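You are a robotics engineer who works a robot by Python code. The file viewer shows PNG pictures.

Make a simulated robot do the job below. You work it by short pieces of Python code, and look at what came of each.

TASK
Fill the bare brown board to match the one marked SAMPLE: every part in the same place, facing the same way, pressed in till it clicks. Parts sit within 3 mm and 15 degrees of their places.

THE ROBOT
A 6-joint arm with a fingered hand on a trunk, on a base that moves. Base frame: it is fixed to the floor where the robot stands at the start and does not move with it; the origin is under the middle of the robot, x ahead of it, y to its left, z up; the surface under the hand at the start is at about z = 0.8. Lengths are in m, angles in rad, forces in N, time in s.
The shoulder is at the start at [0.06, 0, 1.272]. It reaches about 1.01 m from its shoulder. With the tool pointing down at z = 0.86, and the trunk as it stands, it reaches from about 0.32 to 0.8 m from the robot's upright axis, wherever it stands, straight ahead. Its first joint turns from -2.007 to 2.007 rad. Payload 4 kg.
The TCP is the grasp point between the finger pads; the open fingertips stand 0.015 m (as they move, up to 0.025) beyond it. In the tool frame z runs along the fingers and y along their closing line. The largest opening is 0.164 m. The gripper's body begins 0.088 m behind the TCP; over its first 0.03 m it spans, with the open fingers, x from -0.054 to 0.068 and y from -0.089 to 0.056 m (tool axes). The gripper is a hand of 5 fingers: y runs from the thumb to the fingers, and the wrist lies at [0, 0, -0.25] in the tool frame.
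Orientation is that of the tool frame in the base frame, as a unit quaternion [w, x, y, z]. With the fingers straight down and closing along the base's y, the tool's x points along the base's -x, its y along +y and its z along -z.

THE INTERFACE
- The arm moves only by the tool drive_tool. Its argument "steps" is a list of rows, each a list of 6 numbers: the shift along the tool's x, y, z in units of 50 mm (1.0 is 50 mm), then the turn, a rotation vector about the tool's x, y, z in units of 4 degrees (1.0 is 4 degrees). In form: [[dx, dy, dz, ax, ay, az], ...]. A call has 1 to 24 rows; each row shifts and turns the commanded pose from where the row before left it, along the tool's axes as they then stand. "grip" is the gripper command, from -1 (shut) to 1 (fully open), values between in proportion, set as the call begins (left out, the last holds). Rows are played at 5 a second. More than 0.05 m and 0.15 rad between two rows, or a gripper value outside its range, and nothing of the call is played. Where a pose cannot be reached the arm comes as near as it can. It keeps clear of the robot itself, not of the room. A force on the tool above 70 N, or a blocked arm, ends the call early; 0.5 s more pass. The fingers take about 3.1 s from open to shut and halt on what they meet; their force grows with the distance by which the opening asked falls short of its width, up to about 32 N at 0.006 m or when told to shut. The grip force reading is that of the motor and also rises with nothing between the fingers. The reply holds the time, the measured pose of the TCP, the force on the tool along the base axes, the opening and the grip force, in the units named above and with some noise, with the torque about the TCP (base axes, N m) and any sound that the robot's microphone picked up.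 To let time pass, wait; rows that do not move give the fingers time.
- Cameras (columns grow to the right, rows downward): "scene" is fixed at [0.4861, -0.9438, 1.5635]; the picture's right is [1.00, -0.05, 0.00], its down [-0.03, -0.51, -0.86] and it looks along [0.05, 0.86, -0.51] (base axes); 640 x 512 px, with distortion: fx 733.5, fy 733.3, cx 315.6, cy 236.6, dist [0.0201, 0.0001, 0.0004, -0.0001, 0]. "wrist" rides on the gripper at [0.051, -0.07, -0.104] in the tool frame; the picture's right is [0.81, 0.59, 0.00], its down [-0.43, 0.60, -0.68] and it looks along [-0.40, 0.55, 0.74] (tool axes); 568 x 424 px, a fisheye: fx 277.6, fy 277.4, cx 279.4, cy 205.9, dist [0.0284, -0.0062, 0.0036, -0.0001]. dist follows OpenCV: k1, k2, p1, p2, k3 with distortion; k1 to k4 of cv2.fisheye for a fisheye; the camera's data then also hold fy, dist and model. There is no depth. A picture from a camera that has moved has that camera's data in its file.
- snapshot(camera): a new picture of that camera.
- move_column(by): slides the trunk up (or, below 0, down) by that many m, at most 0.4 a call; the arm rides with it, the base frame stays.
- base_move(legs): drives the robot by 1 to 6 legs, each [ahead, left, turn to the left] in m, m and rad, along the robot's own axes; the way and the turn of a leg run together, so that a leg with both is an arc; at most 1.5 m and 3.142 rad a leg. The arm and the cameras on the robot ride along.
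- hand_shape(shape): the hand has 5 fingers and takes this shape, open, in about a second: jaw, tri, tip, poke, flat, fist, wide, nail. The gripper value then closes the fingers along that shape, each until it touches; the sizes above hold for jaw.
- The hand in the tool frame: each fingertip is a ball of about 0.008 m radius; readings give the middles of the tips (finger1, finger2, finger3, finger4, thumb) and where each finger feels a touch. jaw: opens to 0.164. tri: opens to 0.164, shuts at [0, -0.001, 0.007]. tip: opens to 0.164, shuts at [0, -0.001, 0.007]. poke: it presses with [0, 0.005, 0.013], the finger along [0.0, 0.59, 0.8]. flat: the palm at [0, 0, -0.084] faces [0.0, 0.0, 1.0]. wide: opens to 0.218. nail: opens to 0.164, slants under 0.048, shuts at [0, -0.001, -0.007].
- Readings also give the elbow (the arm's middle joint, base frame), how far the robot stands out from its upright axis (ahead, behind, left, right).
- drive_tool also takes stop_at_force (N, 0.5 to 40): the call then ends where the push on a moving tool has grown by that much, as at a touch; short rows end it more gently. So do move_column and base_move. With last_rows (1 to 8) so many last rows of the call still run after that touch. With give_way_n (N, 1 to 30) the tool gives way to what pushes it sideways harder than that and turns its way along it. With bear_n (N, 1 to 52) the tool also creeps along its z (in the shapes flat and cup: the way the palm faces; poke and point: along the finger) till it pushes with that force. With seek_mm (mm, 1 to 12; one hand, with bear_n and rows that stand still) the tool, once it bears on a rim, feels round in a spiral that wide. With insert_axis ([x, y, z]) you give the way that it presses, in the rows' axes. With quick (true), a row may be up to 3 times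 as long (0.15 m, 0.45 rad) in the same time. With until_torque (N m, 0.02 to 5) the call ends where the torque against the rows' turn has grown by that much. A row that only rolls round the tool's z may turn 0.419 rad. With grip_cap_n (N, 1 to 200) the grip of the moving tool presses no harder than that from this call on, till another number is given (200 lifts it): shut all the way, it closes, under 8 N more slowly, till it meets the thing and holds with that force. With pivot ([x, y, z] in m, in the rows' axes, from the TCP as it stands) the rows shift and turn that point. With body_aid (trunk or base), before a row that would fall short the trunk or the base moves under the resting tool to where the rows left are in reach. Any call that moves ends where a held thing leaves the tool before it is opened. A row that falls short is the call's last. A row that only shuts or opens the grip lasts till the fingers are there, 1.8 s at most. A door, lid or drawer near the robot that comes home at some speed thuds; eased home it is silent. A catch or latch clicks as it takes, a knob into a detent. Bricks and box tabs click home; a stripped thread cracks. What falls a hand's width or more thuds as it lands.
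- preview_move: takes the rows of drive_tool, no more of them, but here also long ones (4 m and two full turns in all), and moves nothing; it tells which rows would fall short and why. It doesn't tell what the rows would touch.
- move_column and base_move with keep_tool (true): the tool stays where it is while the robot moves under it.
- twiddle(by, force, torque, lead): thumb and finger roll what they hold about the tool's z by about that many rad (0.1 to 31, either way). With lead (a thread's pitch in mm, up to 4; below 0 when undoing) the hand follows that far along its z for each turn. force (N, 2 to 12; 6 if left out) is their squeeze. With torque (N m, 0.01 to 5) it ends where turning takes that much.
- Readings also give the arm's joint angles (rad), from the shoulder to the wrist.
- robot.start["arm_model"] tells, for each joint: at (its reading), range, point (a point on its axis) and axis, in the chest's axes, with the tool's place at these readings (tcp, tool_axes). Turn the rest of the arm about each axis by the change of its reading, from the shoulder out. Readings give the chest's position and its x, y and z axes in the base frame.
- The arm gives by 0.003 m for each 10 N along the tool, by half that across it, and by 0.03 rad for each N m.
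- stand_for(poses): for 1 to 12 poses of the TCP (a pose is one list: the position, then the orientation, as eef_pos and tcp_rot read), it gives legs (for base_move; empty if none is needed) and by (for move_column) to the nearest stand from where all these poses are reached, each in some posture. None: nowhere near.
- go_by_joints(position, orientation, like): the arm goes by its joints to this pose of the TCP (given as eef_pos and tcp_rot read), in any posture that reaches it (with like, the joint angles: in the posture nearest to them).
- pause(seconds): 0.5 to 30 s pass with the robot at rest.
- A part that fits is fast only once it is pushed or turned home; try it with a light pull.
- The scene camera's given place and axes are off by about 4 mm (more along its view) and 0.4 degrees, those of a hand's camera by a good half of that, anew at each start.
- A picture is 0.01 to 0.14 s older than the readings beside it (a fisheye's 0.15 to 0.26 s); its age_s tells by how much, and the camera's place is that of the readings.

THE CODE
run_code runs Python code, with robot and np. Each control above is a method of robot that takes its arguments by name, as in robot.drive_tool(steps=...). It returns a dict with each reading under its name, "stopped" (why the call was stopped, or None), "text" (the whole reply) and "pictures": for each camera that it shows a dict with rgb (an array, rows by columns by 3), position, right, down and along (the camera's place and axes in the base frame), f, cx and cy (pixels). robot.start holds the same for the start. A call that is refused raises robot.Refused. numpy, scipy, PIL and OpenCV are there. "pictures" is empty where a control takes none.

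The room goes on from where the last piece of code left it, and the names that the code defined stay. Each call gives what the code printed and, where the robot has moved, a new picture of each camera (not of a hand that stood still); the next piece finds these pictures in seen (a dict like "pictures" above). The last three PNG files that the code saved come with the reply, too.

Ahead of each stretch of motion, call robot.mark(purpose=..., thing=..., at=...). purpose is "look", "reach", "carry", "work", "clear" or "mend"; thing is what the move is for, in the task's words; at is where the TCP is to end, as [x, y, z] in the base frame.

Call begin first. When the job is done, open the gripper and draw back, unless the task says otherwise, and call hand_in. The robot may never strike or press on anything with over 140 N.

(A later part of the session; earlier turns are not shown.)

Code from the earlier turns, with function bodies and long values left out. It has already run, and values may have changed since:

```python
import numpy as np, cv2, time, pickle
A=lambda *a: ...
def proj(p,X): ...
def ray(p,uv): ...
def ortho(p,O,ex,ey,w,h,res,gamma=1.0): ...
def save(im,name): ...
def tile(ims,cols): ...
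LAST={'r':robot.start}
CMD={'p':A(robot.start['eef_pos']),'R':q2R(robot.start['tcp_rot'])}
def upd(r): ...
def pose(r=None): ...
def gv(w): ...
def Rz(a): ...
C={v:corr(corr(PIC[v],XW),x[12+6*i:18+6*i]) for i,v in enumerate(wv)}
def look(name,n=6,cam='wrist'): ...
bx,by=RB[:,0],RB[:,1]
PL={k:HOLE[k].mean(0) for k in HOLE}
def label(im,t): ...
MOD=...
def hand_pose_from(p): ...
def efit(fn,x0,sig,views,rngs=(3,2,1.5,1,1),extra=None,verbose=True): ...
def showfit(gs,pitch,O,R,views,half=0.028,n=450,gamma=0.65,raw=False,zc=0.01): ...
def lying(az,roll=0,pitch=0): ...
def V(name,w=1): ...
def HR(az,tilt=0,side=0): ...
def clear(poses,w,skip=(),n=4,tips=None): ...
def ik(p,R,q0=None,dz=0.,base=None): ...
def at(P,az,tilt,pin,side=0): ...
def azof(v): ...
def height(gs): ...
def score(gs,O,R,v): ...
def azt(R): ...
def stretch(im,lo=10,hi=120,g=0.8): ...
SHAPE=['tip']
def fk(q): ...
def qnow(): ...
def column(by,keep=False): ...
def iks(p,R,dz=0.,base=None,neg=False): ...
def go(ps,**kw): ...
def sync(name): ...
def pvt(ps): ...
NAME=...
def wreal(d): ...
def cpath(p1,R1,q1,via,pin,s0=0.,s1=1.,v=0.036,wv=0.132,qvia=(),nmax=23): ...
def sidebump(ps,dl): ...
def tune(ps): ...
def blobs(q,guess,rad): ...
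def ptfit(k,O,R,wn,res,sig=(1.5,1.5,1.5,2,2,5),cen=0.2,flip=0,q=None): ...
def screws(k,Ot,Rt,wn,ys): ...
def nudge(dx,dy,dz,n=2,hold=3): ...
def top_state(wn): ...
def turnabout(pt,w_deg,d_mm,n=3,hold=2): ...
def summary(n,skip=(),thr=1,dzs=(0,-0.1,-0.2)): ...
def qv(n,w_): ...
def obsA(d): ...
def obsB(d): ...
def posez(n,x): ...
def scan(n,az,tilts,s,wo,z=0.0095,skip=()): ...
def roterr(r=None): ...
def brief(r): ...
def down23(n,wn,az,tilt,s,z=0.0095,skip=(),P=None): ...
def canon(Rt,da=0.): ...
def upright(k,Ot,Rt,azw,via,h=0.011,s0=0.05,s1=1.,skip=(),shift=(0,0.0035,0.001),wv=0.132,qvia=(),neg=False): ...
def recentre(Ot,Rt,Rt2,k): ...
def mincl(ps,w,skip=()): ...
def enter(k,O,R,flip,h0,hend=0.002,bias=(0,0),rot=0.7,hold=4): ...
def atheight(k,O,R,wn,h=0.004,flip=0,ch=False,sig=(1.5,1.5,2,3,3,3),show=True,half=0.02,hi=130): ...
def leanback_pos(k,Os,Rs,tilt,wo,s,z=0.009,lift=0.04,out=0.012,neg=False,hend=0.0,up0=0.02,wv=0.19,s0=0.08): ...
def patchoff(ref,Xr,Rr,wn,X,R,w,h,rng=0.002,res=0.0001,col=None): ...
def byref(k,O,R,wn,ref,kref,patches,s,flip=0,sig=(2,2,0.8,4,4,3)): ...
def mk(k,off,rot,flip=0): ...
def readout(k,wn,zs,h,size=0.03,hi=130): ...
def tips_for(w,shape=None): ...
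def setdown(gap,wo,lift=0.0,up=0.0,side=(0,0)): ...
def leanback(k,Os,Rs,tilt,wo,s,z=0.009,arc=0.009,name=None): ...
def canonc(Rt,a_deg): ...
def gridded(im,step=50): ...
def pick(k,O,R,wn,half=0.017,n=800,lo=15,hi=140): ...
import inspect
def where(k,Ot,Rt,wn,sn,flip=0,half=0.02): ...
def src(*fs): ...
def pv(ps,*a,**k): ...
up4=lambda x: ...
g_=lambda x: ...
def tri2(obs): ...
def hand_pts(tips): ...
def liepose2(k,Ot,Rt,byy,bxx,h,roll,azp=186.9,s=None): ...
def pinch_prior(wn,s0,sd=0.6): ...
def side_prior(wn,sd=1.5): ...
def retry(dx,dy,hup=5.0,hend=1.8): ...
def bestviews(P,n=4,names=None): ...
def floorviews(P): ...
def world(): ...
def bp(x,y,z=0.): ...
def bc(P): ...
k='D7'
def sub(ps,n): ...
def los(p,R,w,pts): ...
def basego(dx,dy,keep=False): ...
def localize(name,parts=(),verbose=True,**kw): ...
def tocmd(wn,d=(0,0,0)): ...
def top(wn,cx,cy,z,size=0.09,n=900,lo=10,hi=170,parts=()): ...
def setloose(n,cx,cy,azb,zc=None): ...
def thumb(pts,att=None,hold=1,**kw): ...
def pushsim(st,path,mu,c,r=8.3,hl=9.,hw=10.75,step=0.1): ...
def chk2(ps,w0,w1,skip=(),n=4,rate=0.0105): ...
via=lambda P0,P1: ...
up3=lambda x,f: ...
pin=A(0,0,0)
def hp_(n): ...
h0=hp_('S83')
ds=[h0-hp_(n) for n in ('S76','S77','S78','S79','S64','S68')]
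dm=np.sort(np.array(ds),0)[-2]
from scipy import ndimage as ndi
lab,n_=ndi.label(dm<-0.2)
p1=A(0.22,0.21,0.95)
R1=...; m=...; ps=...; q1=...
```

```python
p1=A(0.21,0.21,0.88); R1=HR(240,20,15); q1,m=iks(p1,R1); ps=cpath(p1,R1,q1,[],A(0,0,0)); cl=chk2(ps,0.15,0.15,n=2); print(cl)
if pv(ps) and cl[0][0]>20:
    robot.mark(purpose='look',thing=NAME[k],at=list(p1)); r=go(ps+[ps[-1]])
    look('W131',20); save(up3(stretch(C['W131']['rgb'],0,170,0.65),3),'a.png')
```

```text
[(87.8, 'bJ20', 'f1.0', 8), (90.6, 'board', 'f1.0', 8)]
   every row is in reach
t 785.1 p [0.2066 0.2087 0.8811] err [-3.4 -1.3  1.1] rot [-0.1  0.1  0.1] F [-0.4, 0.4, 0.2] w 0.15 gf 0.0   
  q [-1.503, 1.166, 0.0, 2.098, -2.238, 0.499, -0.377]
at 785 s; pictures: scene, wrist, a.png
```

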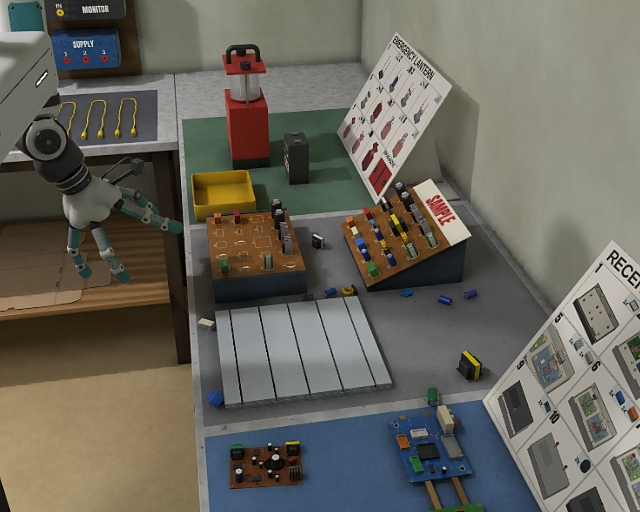

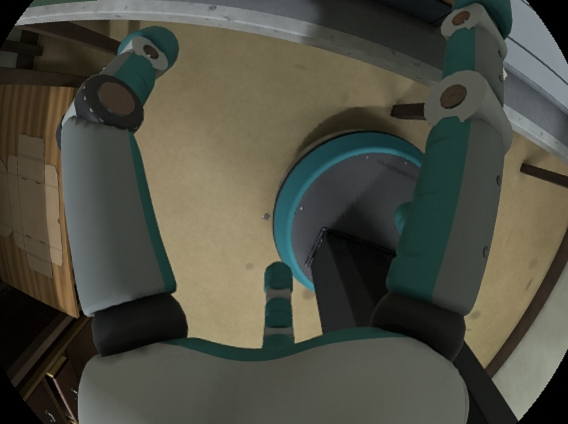

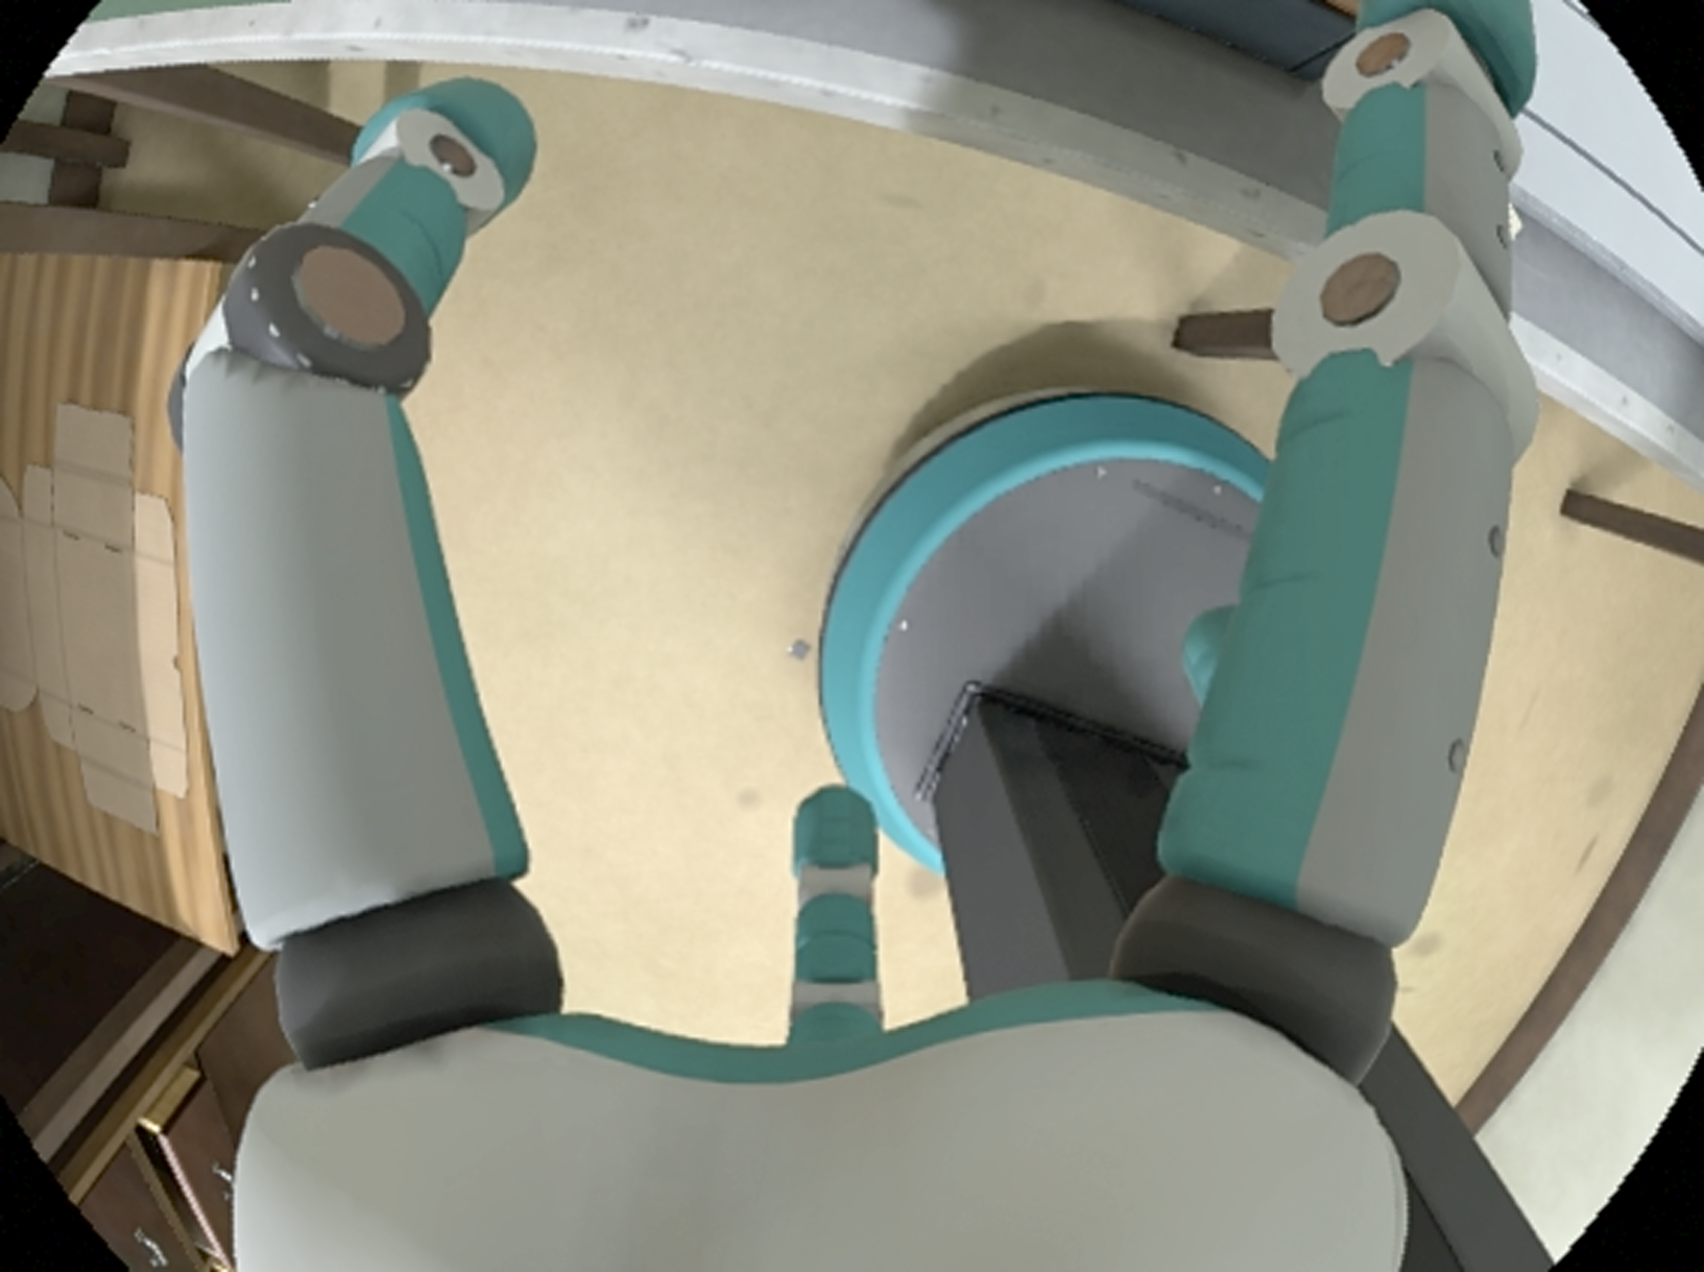

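```python
c=C['W131']; d_=A(ray(c,(266,216.2))).reshape(-1,3)[-1]; Xf=c['position']+d_*((0.004-c['position'][2])/d_[2]); print(np.round(Xf,3))
ims=[]
for n in ('W131','W130','W121'):
    im=stretch(ortho(C[n],A(-0.1,-0.25,0),A(0,-1,0),A(-1,0,0),1.9,1.9,1.9/640),0,200,0.8).copy()
    for (x,y),col in (((0.026,-0.1625),(255,255,0)),((-0.06,-0.33),(255,0,255))): cv2.circle(im,(int(320-(y+0.25)*640/1.9),int(320-(x+0.1)*640/1.9)),int(0.308*640/1.9),col,1)
    ims.append(label(im,n))
save(tile(ims,3),'a.png')
save(stretch(ortho(c,Xf,A(0,-1,0),A(-1,0,0),0.12,0.12,0.12/600),20,200),'b.png')
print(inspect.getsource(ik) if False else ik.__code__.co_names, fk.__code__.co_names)
```

```text
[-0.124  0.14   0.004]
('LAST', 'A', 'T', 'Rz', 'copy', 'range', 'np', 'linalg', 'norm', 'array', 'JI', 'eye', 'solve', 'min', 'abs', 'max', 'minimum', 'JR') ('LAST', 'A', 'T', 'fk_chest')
at 785 s; pictures: a.png, b.png
```

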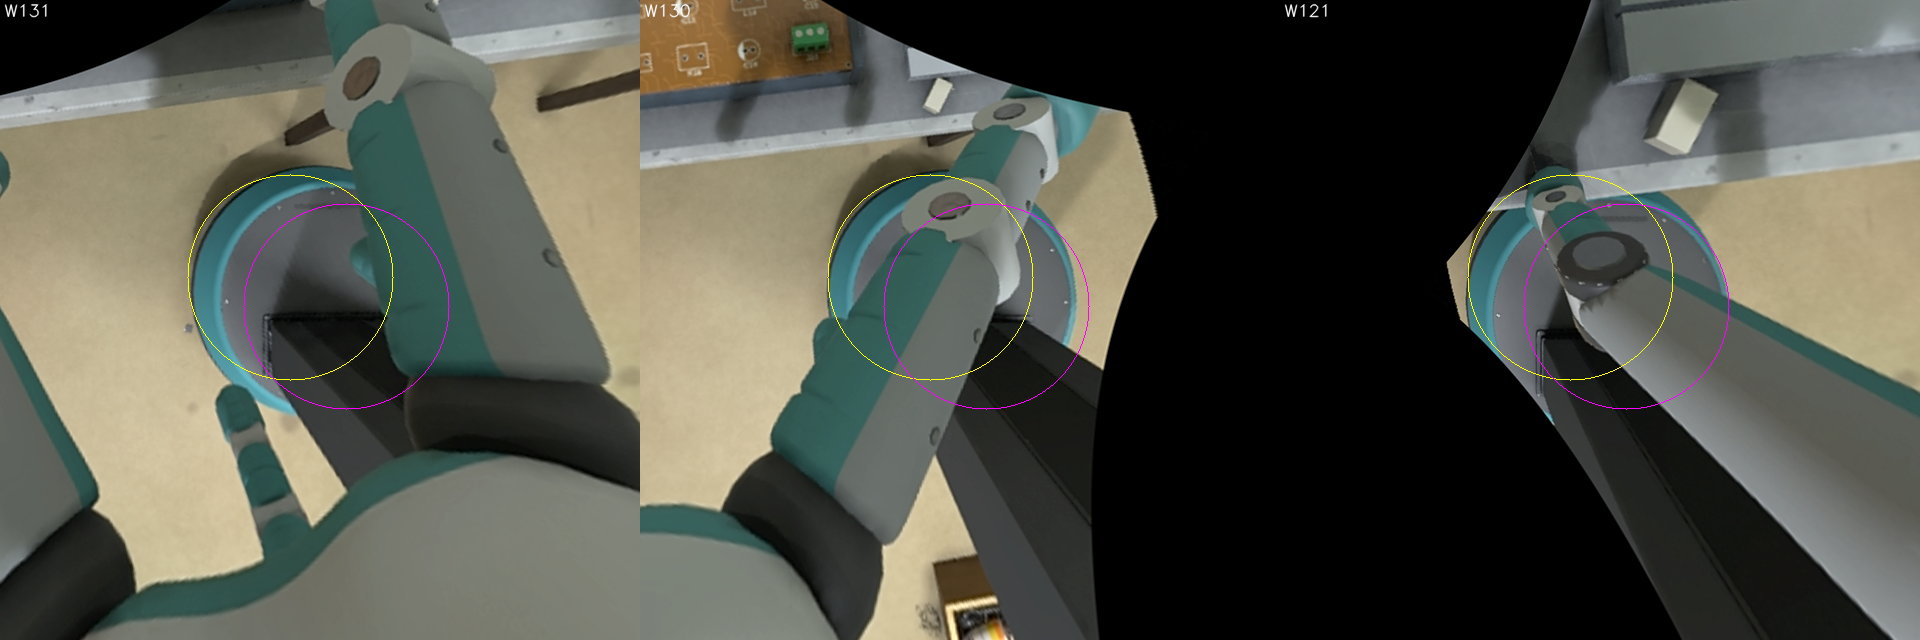

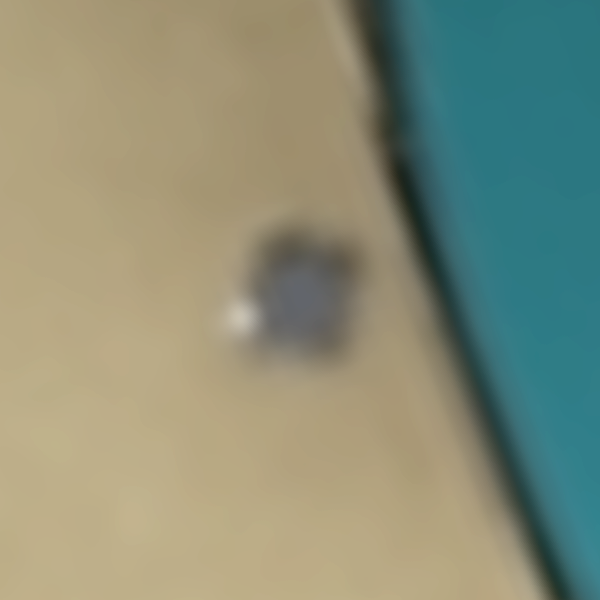

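```python
import types
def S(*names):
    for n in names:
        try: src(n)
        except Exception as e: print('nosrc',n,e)
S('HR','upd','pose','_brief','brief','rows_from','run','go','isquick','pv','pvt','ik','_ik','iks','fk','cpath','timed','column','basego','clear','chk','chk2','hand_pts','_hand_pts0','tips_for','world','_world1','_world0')
```

```text
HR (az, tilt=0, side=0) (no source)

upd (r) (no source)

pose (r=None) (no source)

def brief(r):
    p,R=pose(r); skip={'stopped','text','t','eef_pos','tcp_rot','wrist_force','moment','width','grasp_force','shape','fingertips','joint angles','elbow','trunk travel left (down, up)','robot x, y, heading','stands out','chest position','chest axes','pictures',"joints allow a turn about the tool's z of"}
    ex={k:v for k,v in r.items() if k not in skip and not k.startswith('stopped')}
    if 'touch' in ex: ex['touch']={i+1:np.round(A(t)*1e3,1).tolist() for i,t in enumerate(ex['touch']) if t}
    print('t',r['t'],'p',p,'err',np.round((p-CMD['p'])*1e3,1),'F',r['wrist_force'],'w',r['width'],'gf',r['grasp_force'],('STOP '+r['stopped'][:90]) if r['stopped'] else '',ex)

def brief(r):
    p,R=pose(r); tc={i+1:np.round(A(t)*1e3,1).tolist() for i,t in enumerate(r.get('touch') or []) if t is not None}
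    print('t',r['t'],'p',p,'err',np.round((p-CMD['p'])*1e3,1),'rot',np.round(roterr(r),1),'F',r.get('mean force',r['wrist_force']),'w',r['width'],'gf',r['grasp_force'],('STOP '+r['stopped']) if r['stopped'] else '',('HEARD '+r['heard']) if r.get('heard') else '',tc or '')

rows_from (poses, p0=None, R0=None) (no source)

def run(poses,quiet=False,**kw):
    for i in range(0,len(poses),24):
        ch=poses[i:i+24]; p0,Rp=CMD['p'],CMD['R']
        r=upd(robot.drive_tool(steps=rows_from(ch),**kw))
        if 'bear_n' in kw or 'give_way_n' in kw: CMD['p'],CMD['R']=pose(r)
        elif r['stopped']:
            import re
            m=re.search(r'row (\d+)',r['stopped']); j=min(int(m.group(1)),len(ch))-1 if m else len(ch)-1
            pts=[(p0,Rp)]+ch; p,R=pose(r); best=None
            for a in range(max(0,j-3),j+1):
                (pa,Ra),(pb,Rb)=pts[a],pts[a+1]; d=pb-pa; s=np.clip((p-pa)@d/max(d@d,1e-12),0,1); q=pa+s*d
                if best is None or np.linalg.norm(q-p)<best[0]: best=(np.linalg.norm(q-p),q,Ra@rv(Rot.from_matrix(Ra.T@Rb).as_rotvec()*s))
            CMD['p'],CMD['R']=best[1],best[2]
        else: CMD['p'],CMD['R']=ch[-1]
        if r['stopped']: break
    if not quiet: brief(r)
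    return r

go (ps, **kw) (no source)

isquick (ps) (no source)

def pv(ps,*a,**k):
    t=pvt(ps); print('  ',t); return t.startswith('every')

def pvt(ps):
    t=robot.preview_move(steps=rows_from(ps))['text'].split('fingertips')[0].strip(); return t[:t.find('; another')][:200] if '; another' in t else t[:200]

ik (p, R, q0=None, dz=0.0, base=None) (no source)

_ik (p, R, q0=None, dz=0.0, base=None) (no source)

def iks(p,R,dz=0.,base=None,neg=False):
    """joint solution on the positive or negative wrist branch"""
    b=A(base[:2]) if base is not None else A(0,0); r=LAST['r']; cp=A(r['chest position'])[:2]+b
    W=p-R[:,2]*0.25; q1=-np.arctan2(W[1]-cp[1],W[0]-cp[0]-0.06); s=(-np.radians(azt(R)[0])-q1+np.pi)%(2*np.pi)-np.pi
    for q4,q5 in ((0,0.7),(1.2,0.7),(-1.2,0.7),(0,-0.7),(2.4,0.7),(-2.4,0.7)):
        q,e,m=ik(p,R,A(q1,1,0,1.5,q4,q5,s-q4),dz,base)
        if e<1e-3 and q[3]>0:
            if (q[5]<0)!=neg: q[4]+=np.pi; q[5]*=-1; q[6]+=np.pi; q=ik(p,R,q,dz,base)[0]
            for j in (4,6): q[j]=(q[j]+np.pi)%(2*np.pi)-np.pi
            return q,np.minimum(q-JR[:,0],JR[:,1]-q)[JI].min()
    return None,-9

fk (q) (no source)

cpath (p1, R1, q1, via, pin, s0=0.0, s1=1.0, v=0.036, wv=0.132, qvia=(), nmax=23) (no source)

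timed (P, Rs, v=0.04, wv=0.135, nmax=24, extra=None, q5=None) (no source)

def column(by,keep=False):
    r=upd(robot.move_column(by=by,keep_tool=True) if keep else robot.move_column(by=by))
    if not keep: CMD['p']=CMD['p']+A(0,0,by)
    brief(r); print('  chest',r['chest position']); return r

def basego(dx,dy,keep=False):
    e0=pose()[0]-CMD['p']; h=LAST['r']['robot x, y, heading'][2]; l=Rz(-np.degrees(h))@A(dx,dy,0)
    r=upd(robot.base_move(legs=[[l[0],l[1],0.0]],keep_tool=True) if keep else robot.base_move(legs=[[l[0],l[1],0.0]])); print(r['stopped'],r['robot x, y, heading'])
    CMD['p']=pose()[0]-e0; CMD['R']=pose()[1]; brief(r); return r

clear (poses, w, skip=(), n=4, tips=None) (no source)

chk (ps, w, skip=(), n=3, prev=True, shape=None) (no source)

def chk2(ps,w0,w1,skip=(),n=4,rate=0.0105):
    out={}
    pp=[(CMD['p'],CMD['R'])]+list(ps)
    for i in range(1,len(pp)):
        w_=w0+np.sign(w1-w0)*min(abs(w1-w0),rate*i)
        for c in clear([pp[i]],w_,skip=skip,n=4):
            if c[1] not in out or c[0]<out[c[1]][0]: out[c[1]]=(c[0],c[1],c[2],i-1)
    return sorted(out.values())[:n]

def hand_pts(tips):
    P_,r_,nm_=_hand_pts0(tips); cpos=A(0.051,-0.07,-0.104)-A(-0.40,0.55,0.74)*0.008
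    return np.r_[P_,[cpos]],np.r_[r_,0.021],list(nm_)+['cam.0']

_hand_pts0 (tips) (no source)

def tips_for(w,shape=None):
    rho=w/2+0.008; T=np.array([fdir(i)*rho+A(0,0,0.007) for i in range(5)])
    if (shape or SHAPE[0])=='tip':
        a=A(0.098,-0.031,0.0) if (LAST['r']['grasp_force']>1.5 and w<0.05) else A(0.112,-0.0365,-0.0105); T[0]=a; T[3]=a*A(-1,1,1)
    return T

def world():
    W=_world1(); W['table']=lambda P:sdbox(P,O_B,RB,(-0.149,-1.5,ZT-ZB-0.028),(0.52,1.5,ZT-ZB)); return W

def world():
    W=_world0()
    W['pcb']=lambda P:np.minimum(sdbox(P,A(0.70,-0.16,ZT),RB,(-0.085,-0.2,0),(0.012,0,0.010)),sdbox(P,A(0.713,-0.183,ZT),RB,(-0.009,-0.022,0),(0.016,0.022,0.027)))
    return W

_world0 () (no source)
at 785 s; pictures: none, as the robot has not moved
```

```python
P7=A(-0.124,0.140,0.0025)
im=stretch(C['W131']['rgb'],10,220,0.8)
im=cv2.resize(im,None,fx=1.7,fy=1.7,interpolation=cv2.INTER_CUBIC)
u=proj(C['W131'],P7[None])[0]*1.7; cv2.circle(im,(int(u[0]),int(u[1])),14,(255,0,255),1)
z=stretch(ortho(C['W131'],P7,A(0,-1,0),A(-1,0,0),0.12,0.12,0.12/720),10,220,0.8)
save(tile([im[:720,:960],cv2.resize(z,(960,720))],2),'a.png')
import dis
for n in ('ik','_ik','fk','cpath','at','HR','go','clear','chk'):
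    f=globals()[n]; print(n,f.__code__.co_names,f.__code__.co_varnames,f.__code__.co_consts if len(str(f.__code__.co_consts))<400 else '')
print(MOD['D7'])
```

```text
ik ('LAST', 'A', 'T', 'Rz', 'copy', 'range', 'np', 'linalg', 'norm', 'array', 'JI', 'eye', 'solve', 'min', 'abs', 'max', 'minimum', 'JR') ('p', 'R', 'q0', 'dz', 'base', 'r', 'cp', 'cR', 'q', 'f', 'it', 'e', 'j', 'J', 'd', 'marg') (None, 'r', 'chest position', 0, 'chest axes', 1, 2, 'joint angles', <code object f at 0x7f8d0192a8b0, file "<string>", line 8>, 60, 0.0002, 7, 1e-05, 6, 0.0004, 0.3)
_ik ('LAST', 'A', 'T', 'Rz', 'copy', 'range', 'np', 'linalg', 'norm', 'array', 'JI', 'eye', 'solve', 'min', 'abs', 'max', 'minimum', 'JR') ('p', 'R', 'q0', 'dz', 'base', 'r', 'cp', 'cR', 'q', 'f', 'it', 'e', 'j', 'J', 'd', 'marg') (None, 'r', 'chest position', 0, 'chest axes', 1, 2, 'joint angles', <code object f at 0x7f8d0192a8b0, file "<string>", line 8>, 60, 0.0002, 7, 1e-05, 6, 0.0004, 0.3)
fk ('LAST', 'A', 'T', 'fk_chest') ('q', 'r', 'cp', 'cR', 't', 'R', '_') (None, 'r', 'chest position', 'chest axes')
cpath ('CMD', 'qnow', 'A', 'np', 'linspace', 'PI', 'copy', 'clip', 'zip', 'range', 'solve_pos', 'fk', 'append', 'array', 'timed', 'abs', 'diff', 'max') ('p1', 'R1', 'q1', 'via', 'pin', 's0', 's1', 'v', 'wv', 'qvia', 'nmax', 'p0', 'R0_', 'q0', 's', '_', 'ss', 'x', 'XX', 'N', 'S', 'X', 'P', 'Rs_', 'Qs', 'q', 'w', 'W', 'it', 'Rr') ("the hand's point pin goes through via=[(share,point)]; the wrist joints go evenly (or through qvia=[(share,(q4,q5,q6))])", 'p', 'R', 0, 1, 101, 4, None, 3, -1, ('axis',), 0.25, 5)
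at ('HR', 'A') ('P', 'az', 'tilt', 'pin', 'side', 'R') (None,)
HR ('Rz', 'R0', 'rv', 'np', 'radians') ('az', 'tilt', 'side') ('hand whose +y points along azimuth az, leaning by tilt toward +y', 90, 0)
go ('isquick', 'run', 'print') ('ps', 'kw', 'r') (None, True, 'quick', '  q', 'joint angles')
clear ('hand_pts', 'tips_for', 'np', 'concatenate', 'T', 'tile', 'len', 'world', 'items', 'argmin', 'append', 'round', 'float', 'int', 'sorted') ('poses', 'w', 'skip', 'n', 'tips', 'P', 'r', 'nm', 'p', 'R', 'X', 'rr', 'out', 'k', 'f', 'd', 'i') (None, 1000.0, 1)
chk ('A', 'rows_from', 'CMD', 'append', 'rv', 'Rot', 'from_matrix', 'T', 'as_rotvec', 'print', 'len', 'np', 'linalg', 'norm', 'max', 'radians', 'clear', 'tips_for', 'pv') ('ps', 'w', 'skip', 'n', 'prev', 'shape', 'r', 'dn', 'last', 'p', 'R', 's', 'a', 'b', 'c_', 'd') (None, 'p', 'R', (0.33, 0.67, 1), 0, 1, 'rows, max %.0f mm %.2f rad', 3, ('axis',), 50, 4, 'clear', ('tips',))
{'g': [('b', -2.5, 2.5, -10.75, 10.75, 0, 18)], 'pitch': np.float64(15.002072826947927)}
at 785 s; pictures: a.png
```

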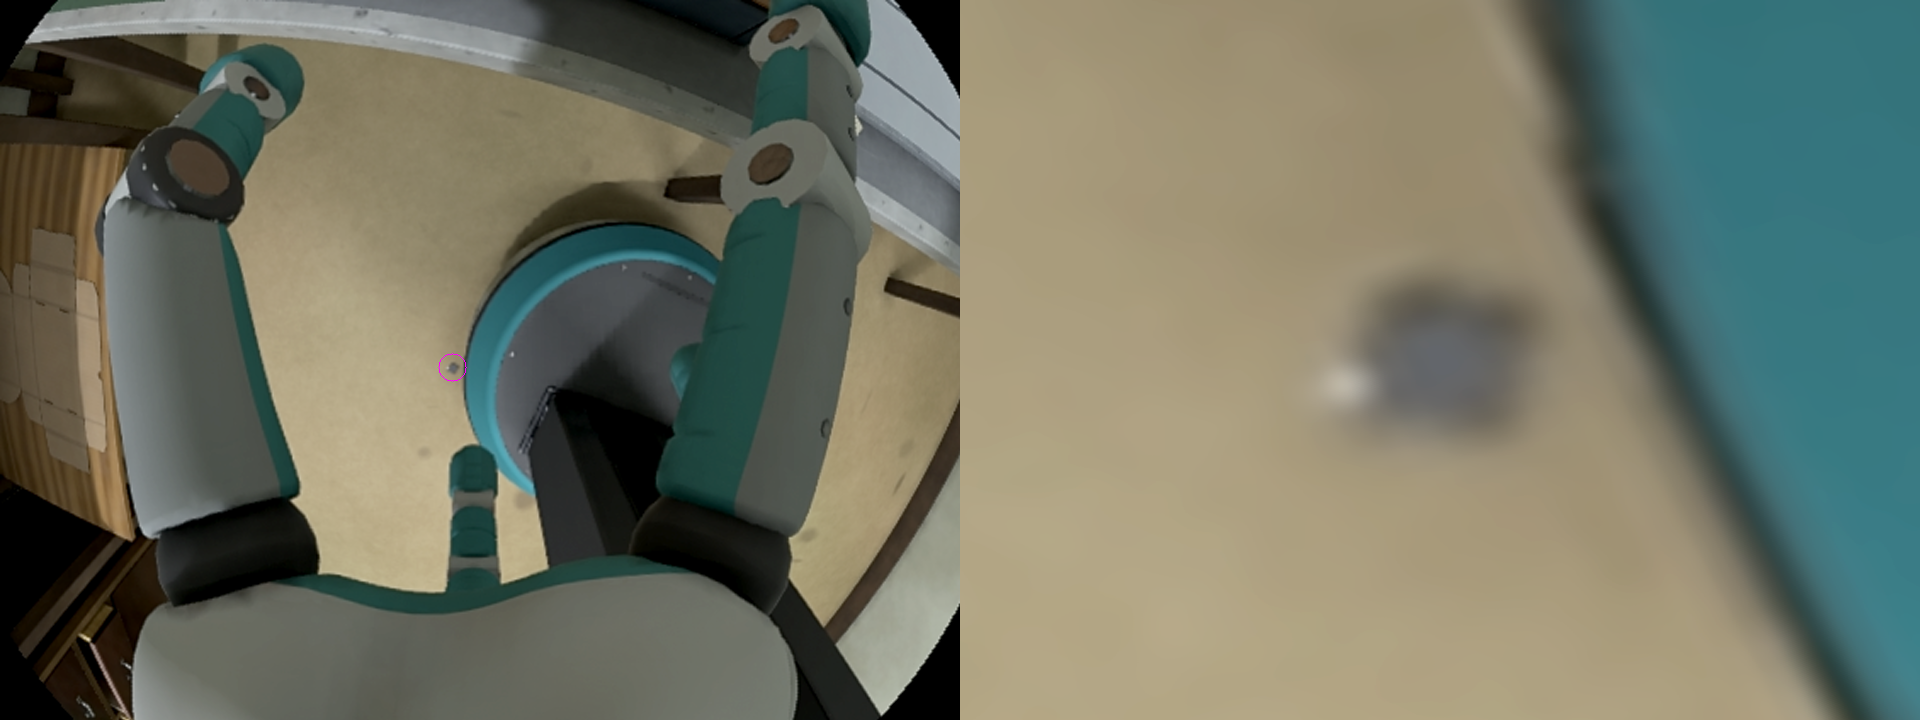

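```python
b0=A(LAST['r']['robot x, y, heading'][:2]); b1=A(-0.10,-0.335); db=b1-b0
for az in (350,170):
  for z,dz in ((0.86,0),(0.16,-0.7),(0.0,-0.7),(0.0,-0.8)):
    q,m=iks(A(-0.124,0.14,z),HR(az,0),dz,base=(db[0],db[1],0)); print(az,z,dz,None if q is None else np.round(q,2),round(m,2))
# nearest approach of the base to the part on the way
s_=np.linspace(0,1,20)[:,None]; print('base-part min',np.linalg.norm(b0+s_*db-P7[:2],axis=1).min())
print(NAME['D7'])
```

```text
350 0.86 0 [-1.75  1.22  0.    1.68  0.    0.24  1.92] 0.21
350 0.16 -0.7 [-1.75  1.22  0.    1.68  0.    0.24  1.92] 0.21
350 0.0 -0.7 [-1.75  1.68  0.    1.23  0.    0.23  1.92] 0.21
350 0.0 -0.8 [-1.75  1.39  0.    1.54  0.    0.21  1.92] 0.21
170 0.86 0 [-1.75  1.22  0.    1.68  0.    0.24 -1.22] 0.21
170 0.16 -0.7 [-1.75  1.22  0.    1.68  0.    0.24 -1.22] 0.21
170 0.0 -0.7 [-1.75  1.68  0.    1.23  0.    0.23 -1.22] 0.21
170 0.0 -0.8 [-1.75  1.39  0.    1.54  0.    0.21 -1.22] 0.21
base-part min 0.3375593133065654
flat black part D7
at 785 s; pictures: none, as the robot has not moved
```

```python
print({k:(np.round(bc(PL[k])[:2]).tolist(),round(height(MOD[k]['g']),1)) for k in PL})
for az in (97,277):
    P_=PL['J16']+A(0,0,0.0155+0.009)-bx*0.002
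    p,R=at(P_,az,0,A(0,0,0.007)); 
    print(az,clear([(p,R),(p+A(0,0,0.02),R)],0.036,n=4),np.round(iks(p,R)[0],2))
    print(los(p,R,0.03,[PL['J16']+A(0,0,0.0155)+bx*a+by*b for a in(-0.006,0.006) for b in (-0.008,0.008)]))
```

```text
{'C1': ([40.0, 92.0], 34.2), 'C2': ([40.0, 50.0], 34.2), 'Q3': ([40.0, 4.0], 30), 'Q4': ([40.0, -44.0], 30), 'C5': ([40.0, -89.0], 24.8), 'L6': ([-0.0, 92.0], np.float64(20.8)), 'D7': ([-0.0, 49.0], 18), 'T8': ([-0.0, -0.0], np.float64(27.4)), 'L9': ([-0.0, -50.0], 24.5), 'C10': ([-0.0, -91.0], 24.8), 'C11': ([-40.0, 90.0], 18.3), 'V12': ([-40.0, 46.0], np.float64(20.2)), 'C13': ([-40.0, 4.0], 21.3), 'L14': ([-40.0, -42.0], 24.5), 'C15': ([-40.0, -88.0], 21.3), 'J16': ([-78.0, 93.0], 15.5), 'F17': ([-78.0, 50.0], np.float64(13.4)), 'K18': ([-78.0, 4.0], np.float64(15.6)), 'C19': ([-78.0, -38.0], 21.3), 'J20': ([-78.0, -84.0], 15.5)}
97 [(0.5, 'bC2', 'f4.0', 0), (9.0, 'bJ16', 'f3.0', 0), (15.7, 'bC11', 'f3.0', 0), (16.5, 'board', 'f2.0', 0)] [-1.07  1.31  0.    1.35  0.    0.48 -0.63]
code261:6: RuntimeWarning: invalid value encountered in arccos
  dd=min(dd,min(W[kk](seg).min() for kk in ('board','stand','sample'))); ang=np.degrees(np.arccos(unit(R.T@(P-c))@A(-0.40,0.55,0.74)))
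[  5.   8.   1. -99.]
277 [(9.0, 'bJ16', 'f2.0', 0), (13.0, 'bC11', 'f2.0', 0), (16.5, 'board', 'f2.0', 0), (20.5, 'bC1', 'f1.0', 0)] [-1.07  1.31  0.    1.35  0.    0.48  2.51]
[-99.   1.   7.   7.]
at 785 s; pictures: none, as the robot has not moved
```

```python
robot.mark(purpose='mend',thing=NAME['D7'],at=[float(CMD['p'][0]+db[0]),float(CMD['p'][1]+db[1]),float(CMD['p'][2])])
r=basego(db[0],db[1])
look('W132',8)
im=stretch(C['W132']['rgb'],10,220,0.8)
im=cv2.resize(im,None,fx=1.7,fy=1.7,interpolation=cv2.INTER_CUBIC)
u=proj(C['W132'],P7[None])[0]*1.7; cv2.circle(im,(int(u[0]),int(u[1])),14,(255,0,255),1)
z=stretch(ortho(C['W132'],P7,A(0,-1,0),A(-1,0,0),0.12,0.12,0.12/720),10,220,0.8)
save(tile([im[:720,:960],np.pad(z,((0,0),(0,240),(0,0)))],2),'a.png')
```

```text
None [-0.1022, -0.3346, -0.0]
t 786.9 p [0.0795 0.0361 0.881 ] err [-3.4 -1.3  1.1] rot [0. 0. 0.] F [-0.5, 0.6, 0.4] w 0.15 gf 0.1
at 787 s; pictures: scene, wrist, a.png
```

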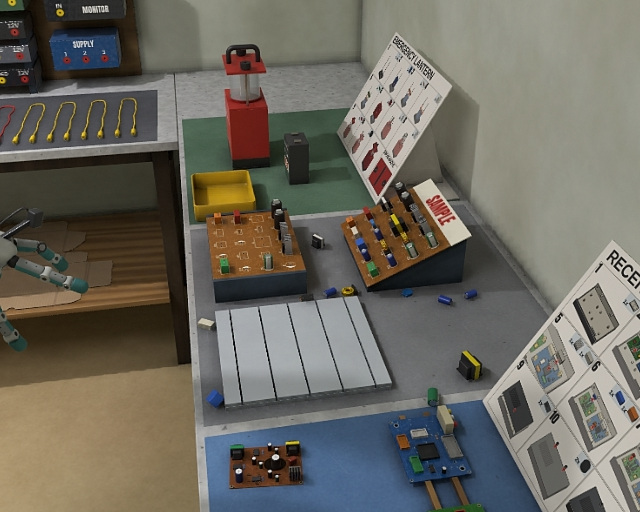

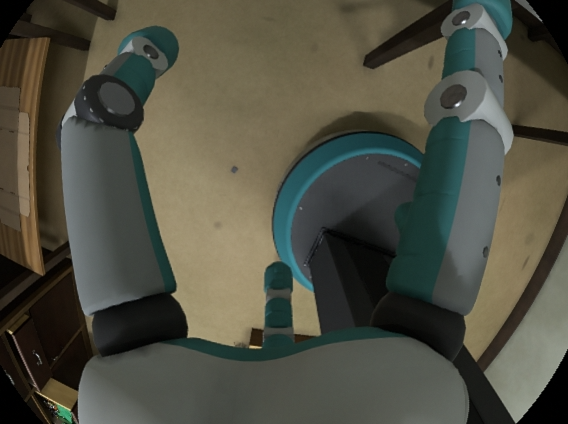

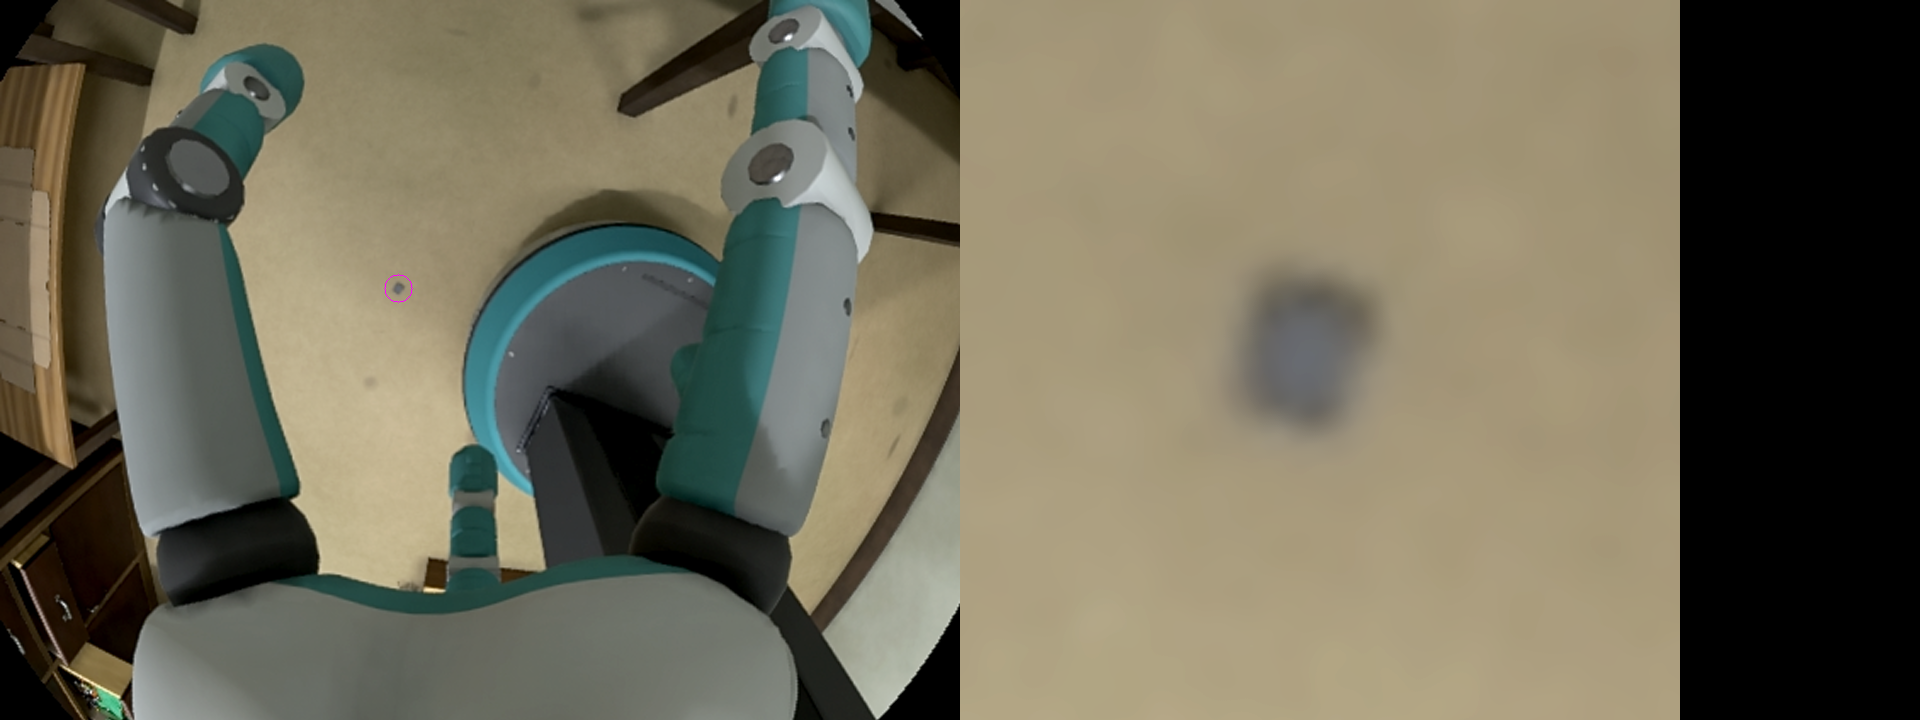

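```python
P7=A(-0.123,0.143,0.0025)
R1=HR(75,0); p1=A(P7[0],P7[1],0.86)
q1,m=iks(p1,R1); print(np.round(q1,2),m,np.round(qnow(),2))
ps=cpath(p1,R1,q1,[(0.5,0.5*(CMD['p']+p1)+A(0,0.02,0))],A(0,0,0),v=0.04,wv=0.26)
print(len(ps)); ok=pv(ps)
if ok:
    robot.mark(purpose='mend',thing=NAME['D7'],at=list(p1))
    r=upd(robot.hand_shape(shape='nail')); SHAPE[0]='nail'; print(r['fingertips'],r['width'])
    r=go(ps+[ps[-1]],grip=gv(0.034)); print(r['fingertips'],r['width'])
```

```text
[-1.74  1.23  0.    1.67 -0.    0.24  0.44] 0.21133438522905656 [-1.49  1.17  0.    2.09 -2.25  0.5  -0.38]
13
   every row is in reach
[[0.1112, -0.0355, -0.01], [0.0529, 0.0732, 0.0062], [-0.0531, 0.0727, 0.0071], [-0.1133, -0.0368, -0.011], [0.0002, -0.0893, 0.0068]] 0.163
t 791.4 p [-0.1265  0.1396  0.8612] err [-3.5 -3.4  1.2] rot [ 0.3  0.2 -0.3] F [0.3, 0.3, 0.8] w 0.0341 gf 0.1   
  q [-1.749, 1.22, 0.0, 1.677, 0.014, 0.239, 0.429]
[[0.1133, -0.0371, -0.0108], [0.0151, 0.0196, -0.0068], [-0.0151, 0.0203, -0.0087], [-0.1081, -0.0353, -0.0057], [-0.0002, -0.0245, -0.008]] 0.0341
at 791 s; pictures: scene, wrist
```

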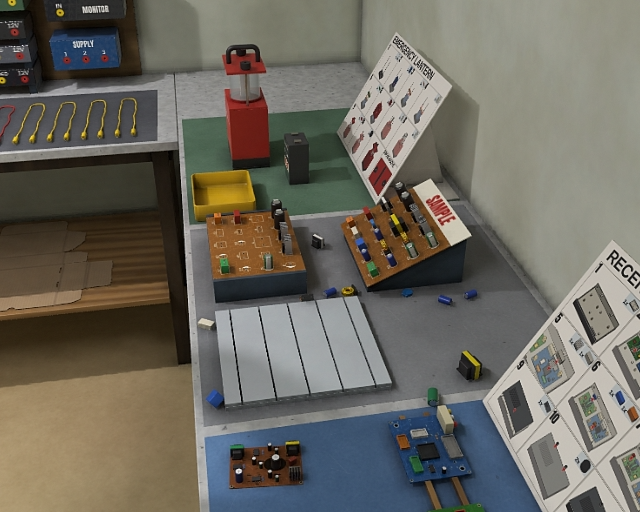

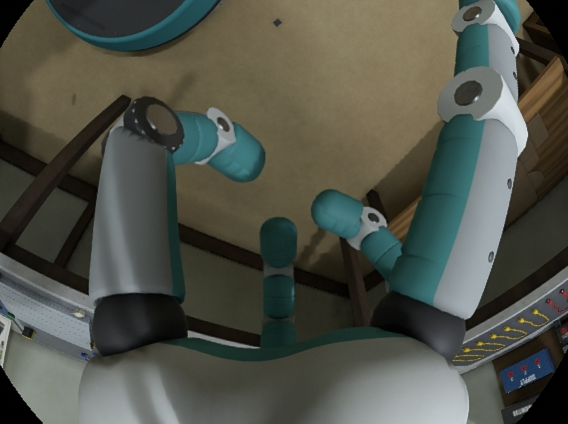

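```python
CMD['p']=pose()[0].copy()
robot.mark(purpose='mend',thing=NAME['D7'],at=[float(CMD['p'][0]),float(CMD['p'][1]),0.16])
r=column(-0.4)
look('W133',6)
u=proj(C['W133'],P7[None])[0]; print(u)
if not r['stopped']:
    r=column(-0.31); look('W134',10)
    z=stretch(ortho(C['W134'],P7,A(0,-1,0),A(-1,0,0),0.08,0.08,0.08/720),10,220,0.8)
    z0=stretch(ortho(C['W133'],P7,A(0,-1,0),A(-1,0,0),0.08,0.08,0.08/720),10,220,0.8)
    save(tile([z0,z],2),'a.png'); print(r['fingertips'])
```

```text
t 796.4 p [-0.1253  0.1399  0.4625] err [1.2 0.3 1.3] rot [ 0.1  0.2 -0.3] F [0.1, -0.3, -1.1] w 0.0341 gf 0.2   
  chest [-0.1006, -0.3324, 1.0132]
[277.1085  41.1744]
t 800.6 p [-0.1246  0.1411  0.1518] err [1.9 1.5 0.6] rot [ 0.1  0.2 -0.3] F [0.0, -0.2, 0.1] w 0.0341 gf 0.0   
  chest [-0.1014, -0.334, 0.7017]
[[0.1133, -0.0371, -0.0108], [0.0151, 0.0196, -0.0068], [-0.0151, 0.0203, -0.0087], [-0.1081, -0.0353, -0.0057], [-0.0002, -0.0245, -0.008]]
at 801 s; pictures: scene, wrist, a.png
```

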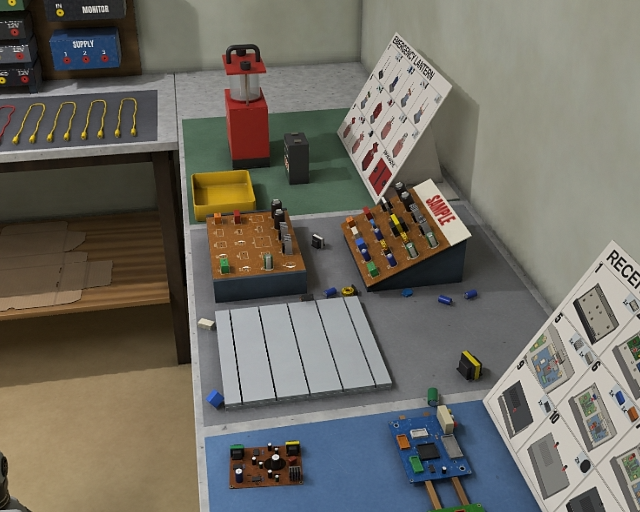

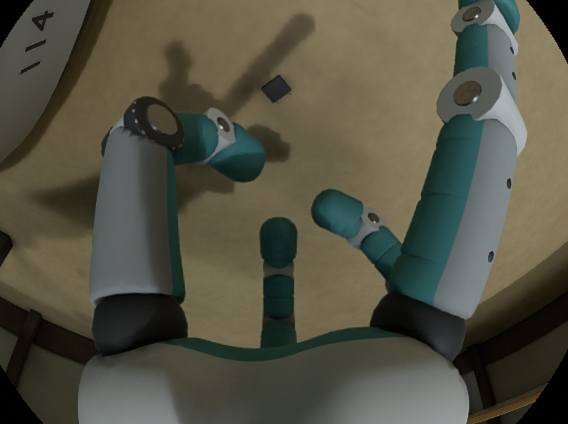

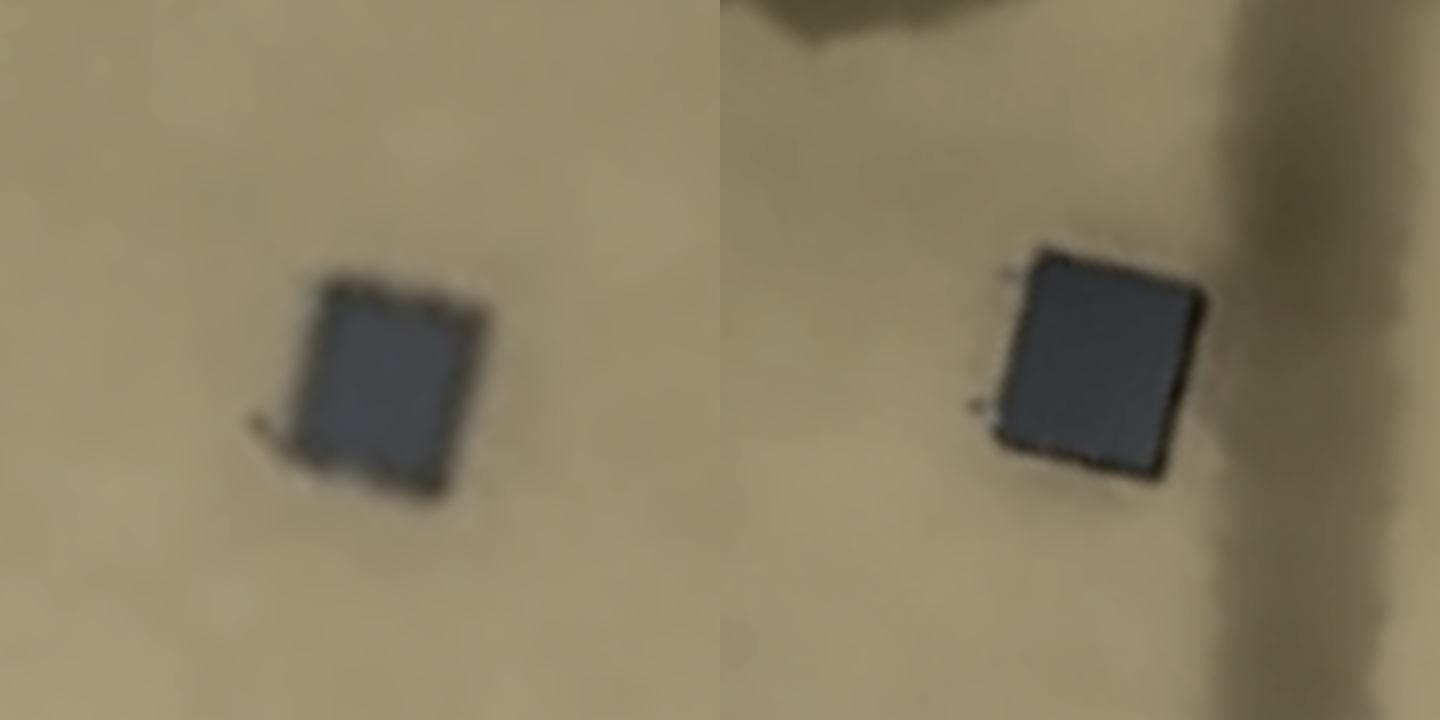

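```python
def floorfit(wn,c,az,show=True):
    gs=MOD['D7']['g']; R=lying(az); 
    def fn(x):
        Rr=Rz(x[3])@R; return gs,c+A(x[:3])/1e3-Rr[:,2]*0.009,Rr
    x=efit(fn,np.zeros(4),(3,3,0.5,5),[V(wn)],rngs=(3,2,1.5,1,1),verbose=False); _,O,Rr=fn(x); c2=O+Rr[:,2]*0.009
    print('centre',c2,'az %.1f'%azof(Rr[:,2]),'score %.2f'%score(gs,O,Rr,V(wn)))
    if show: save(tile(showfit(gs,MOD['D7']['pitch'],O,Rr,[V(wn)],n=500,half=0.03,zc=0.009,raw=True),2),'a.png')
    return c2,azof(Rr[:,2]),O,Rr
c7,a7,O7,R7=floorfit('W134',A(-0.1236,0.1408,0.0025),256.5)
hp,hR=hand_pose_from(C['W134']); print('hand by camera',hp,'read',pose()[0],'cmd',CMD['p'])
R1=HR(a7+90,0); p1=A(c7[0],c7[1],0.018)+R1[:,1]*0.0017+(CMD['p']-hp)
q1,m=iks(p1,R1); print(np.round(q1,2),m)
ps=cpath(p1,R1,q1,[(0.7,p1+A(0,0,0.025))],A(0,0,0),s1=0.85,v=0.03,wv=0.2); print(len(ps)); ok=pv(ps)
```

```text
centre [-0.124   0.1408  0.0026] az -106.0 score 0.79
hand by camera [-0.1248  0.1421  0.1526] read [-0.1246  0.1411  0.1518] cmd [-0.1265  0.1396  0.1512]
[-1.74  1.6   0.    1.32  0.01  0.22  2.02] 0.21222565826659556
11
   every row is in reach
at 801 s; pictures: scene, wrist, a.png
```

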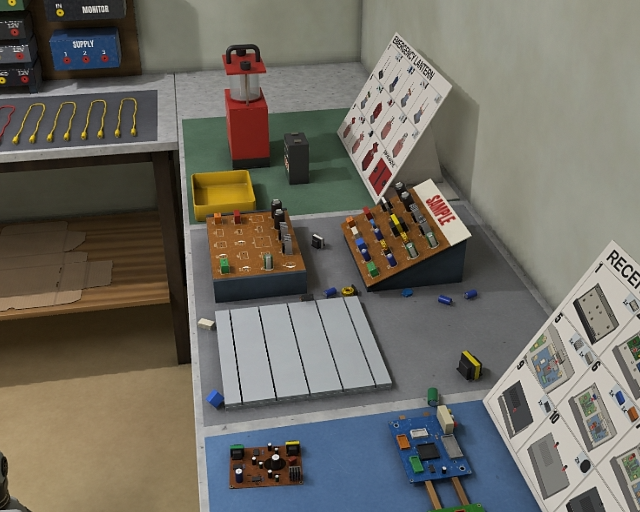

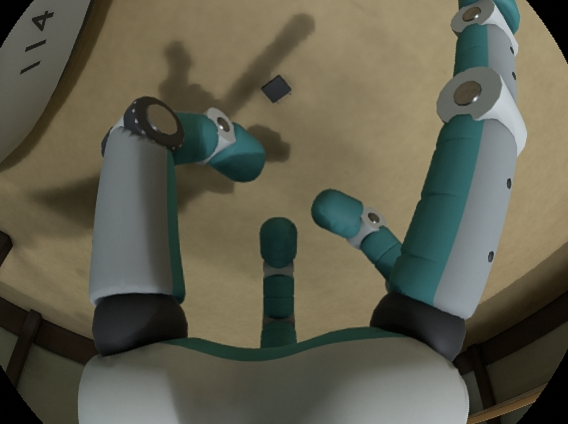

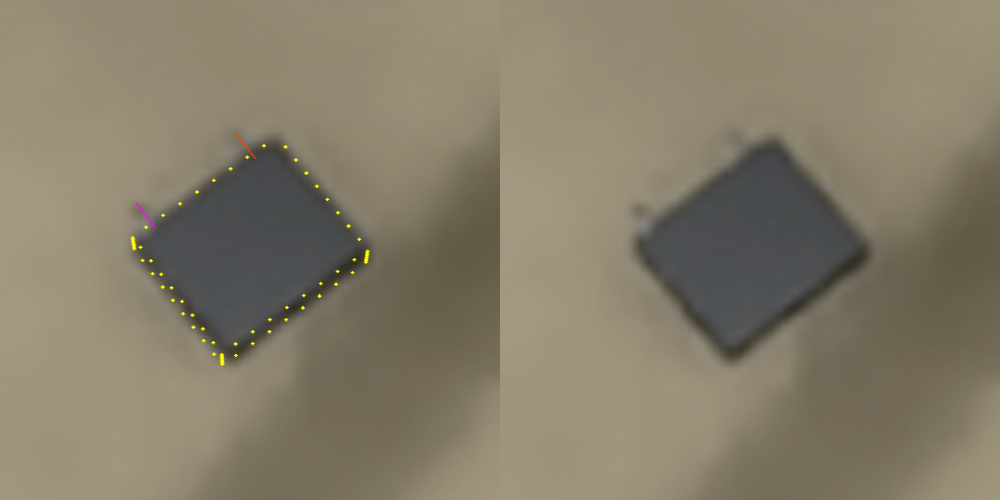

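```python
robot.mark(purpose='mend',thing=NAME['D7'],at=list(p1))
r=go(ps+[ps[-1]])
look('W135',10); c7b,a7b,O7,R7=floorfit('W135',c7,a7)
hp,hR=hand_pose_from(C['W135']); print('hand by camera',hp,'read',pose()[0],'cmd',CMD['p']); print('part in hand',np.round(hR.T@(c7b-hp)*1e3,1),azt(hR),r['fingertips'])
```

```text
t 803.8 p [-0.1235  0.1383  0.0165] err [ 0.6  0.5 -0.1] rot [ 0.1  0.1 -0.1] F [-0.4, 0.3, -0.9] w 0.0341 gf 0.1   
  q [-1.744, 1.599, 0.0, 1.314, 0.005, 0.225, 2.018]
centre [-0.1255  0.1418  0.0026] az -108.9 score 0.28
hand by camera [-0.1246  0.1397  0.016 ] read [-0.1235  0.1383  0.0165] cmd [-0.1241  0.1378  0.0166]
part in hand [ 1.7 -1.4 13.4] (-15.972973557215965, 0.21605424870279677) [[0.1133, -0.0371, -0.0108], [0.0151, 0.0196, -0.0068], [-0.0151, 0.0203, -0.0087], [-0.1081, -0.0353, -0.0057], [-0.0002, -0.0245, -0.008]]
at 804 s; pictures: scene, wrist, a.png
```

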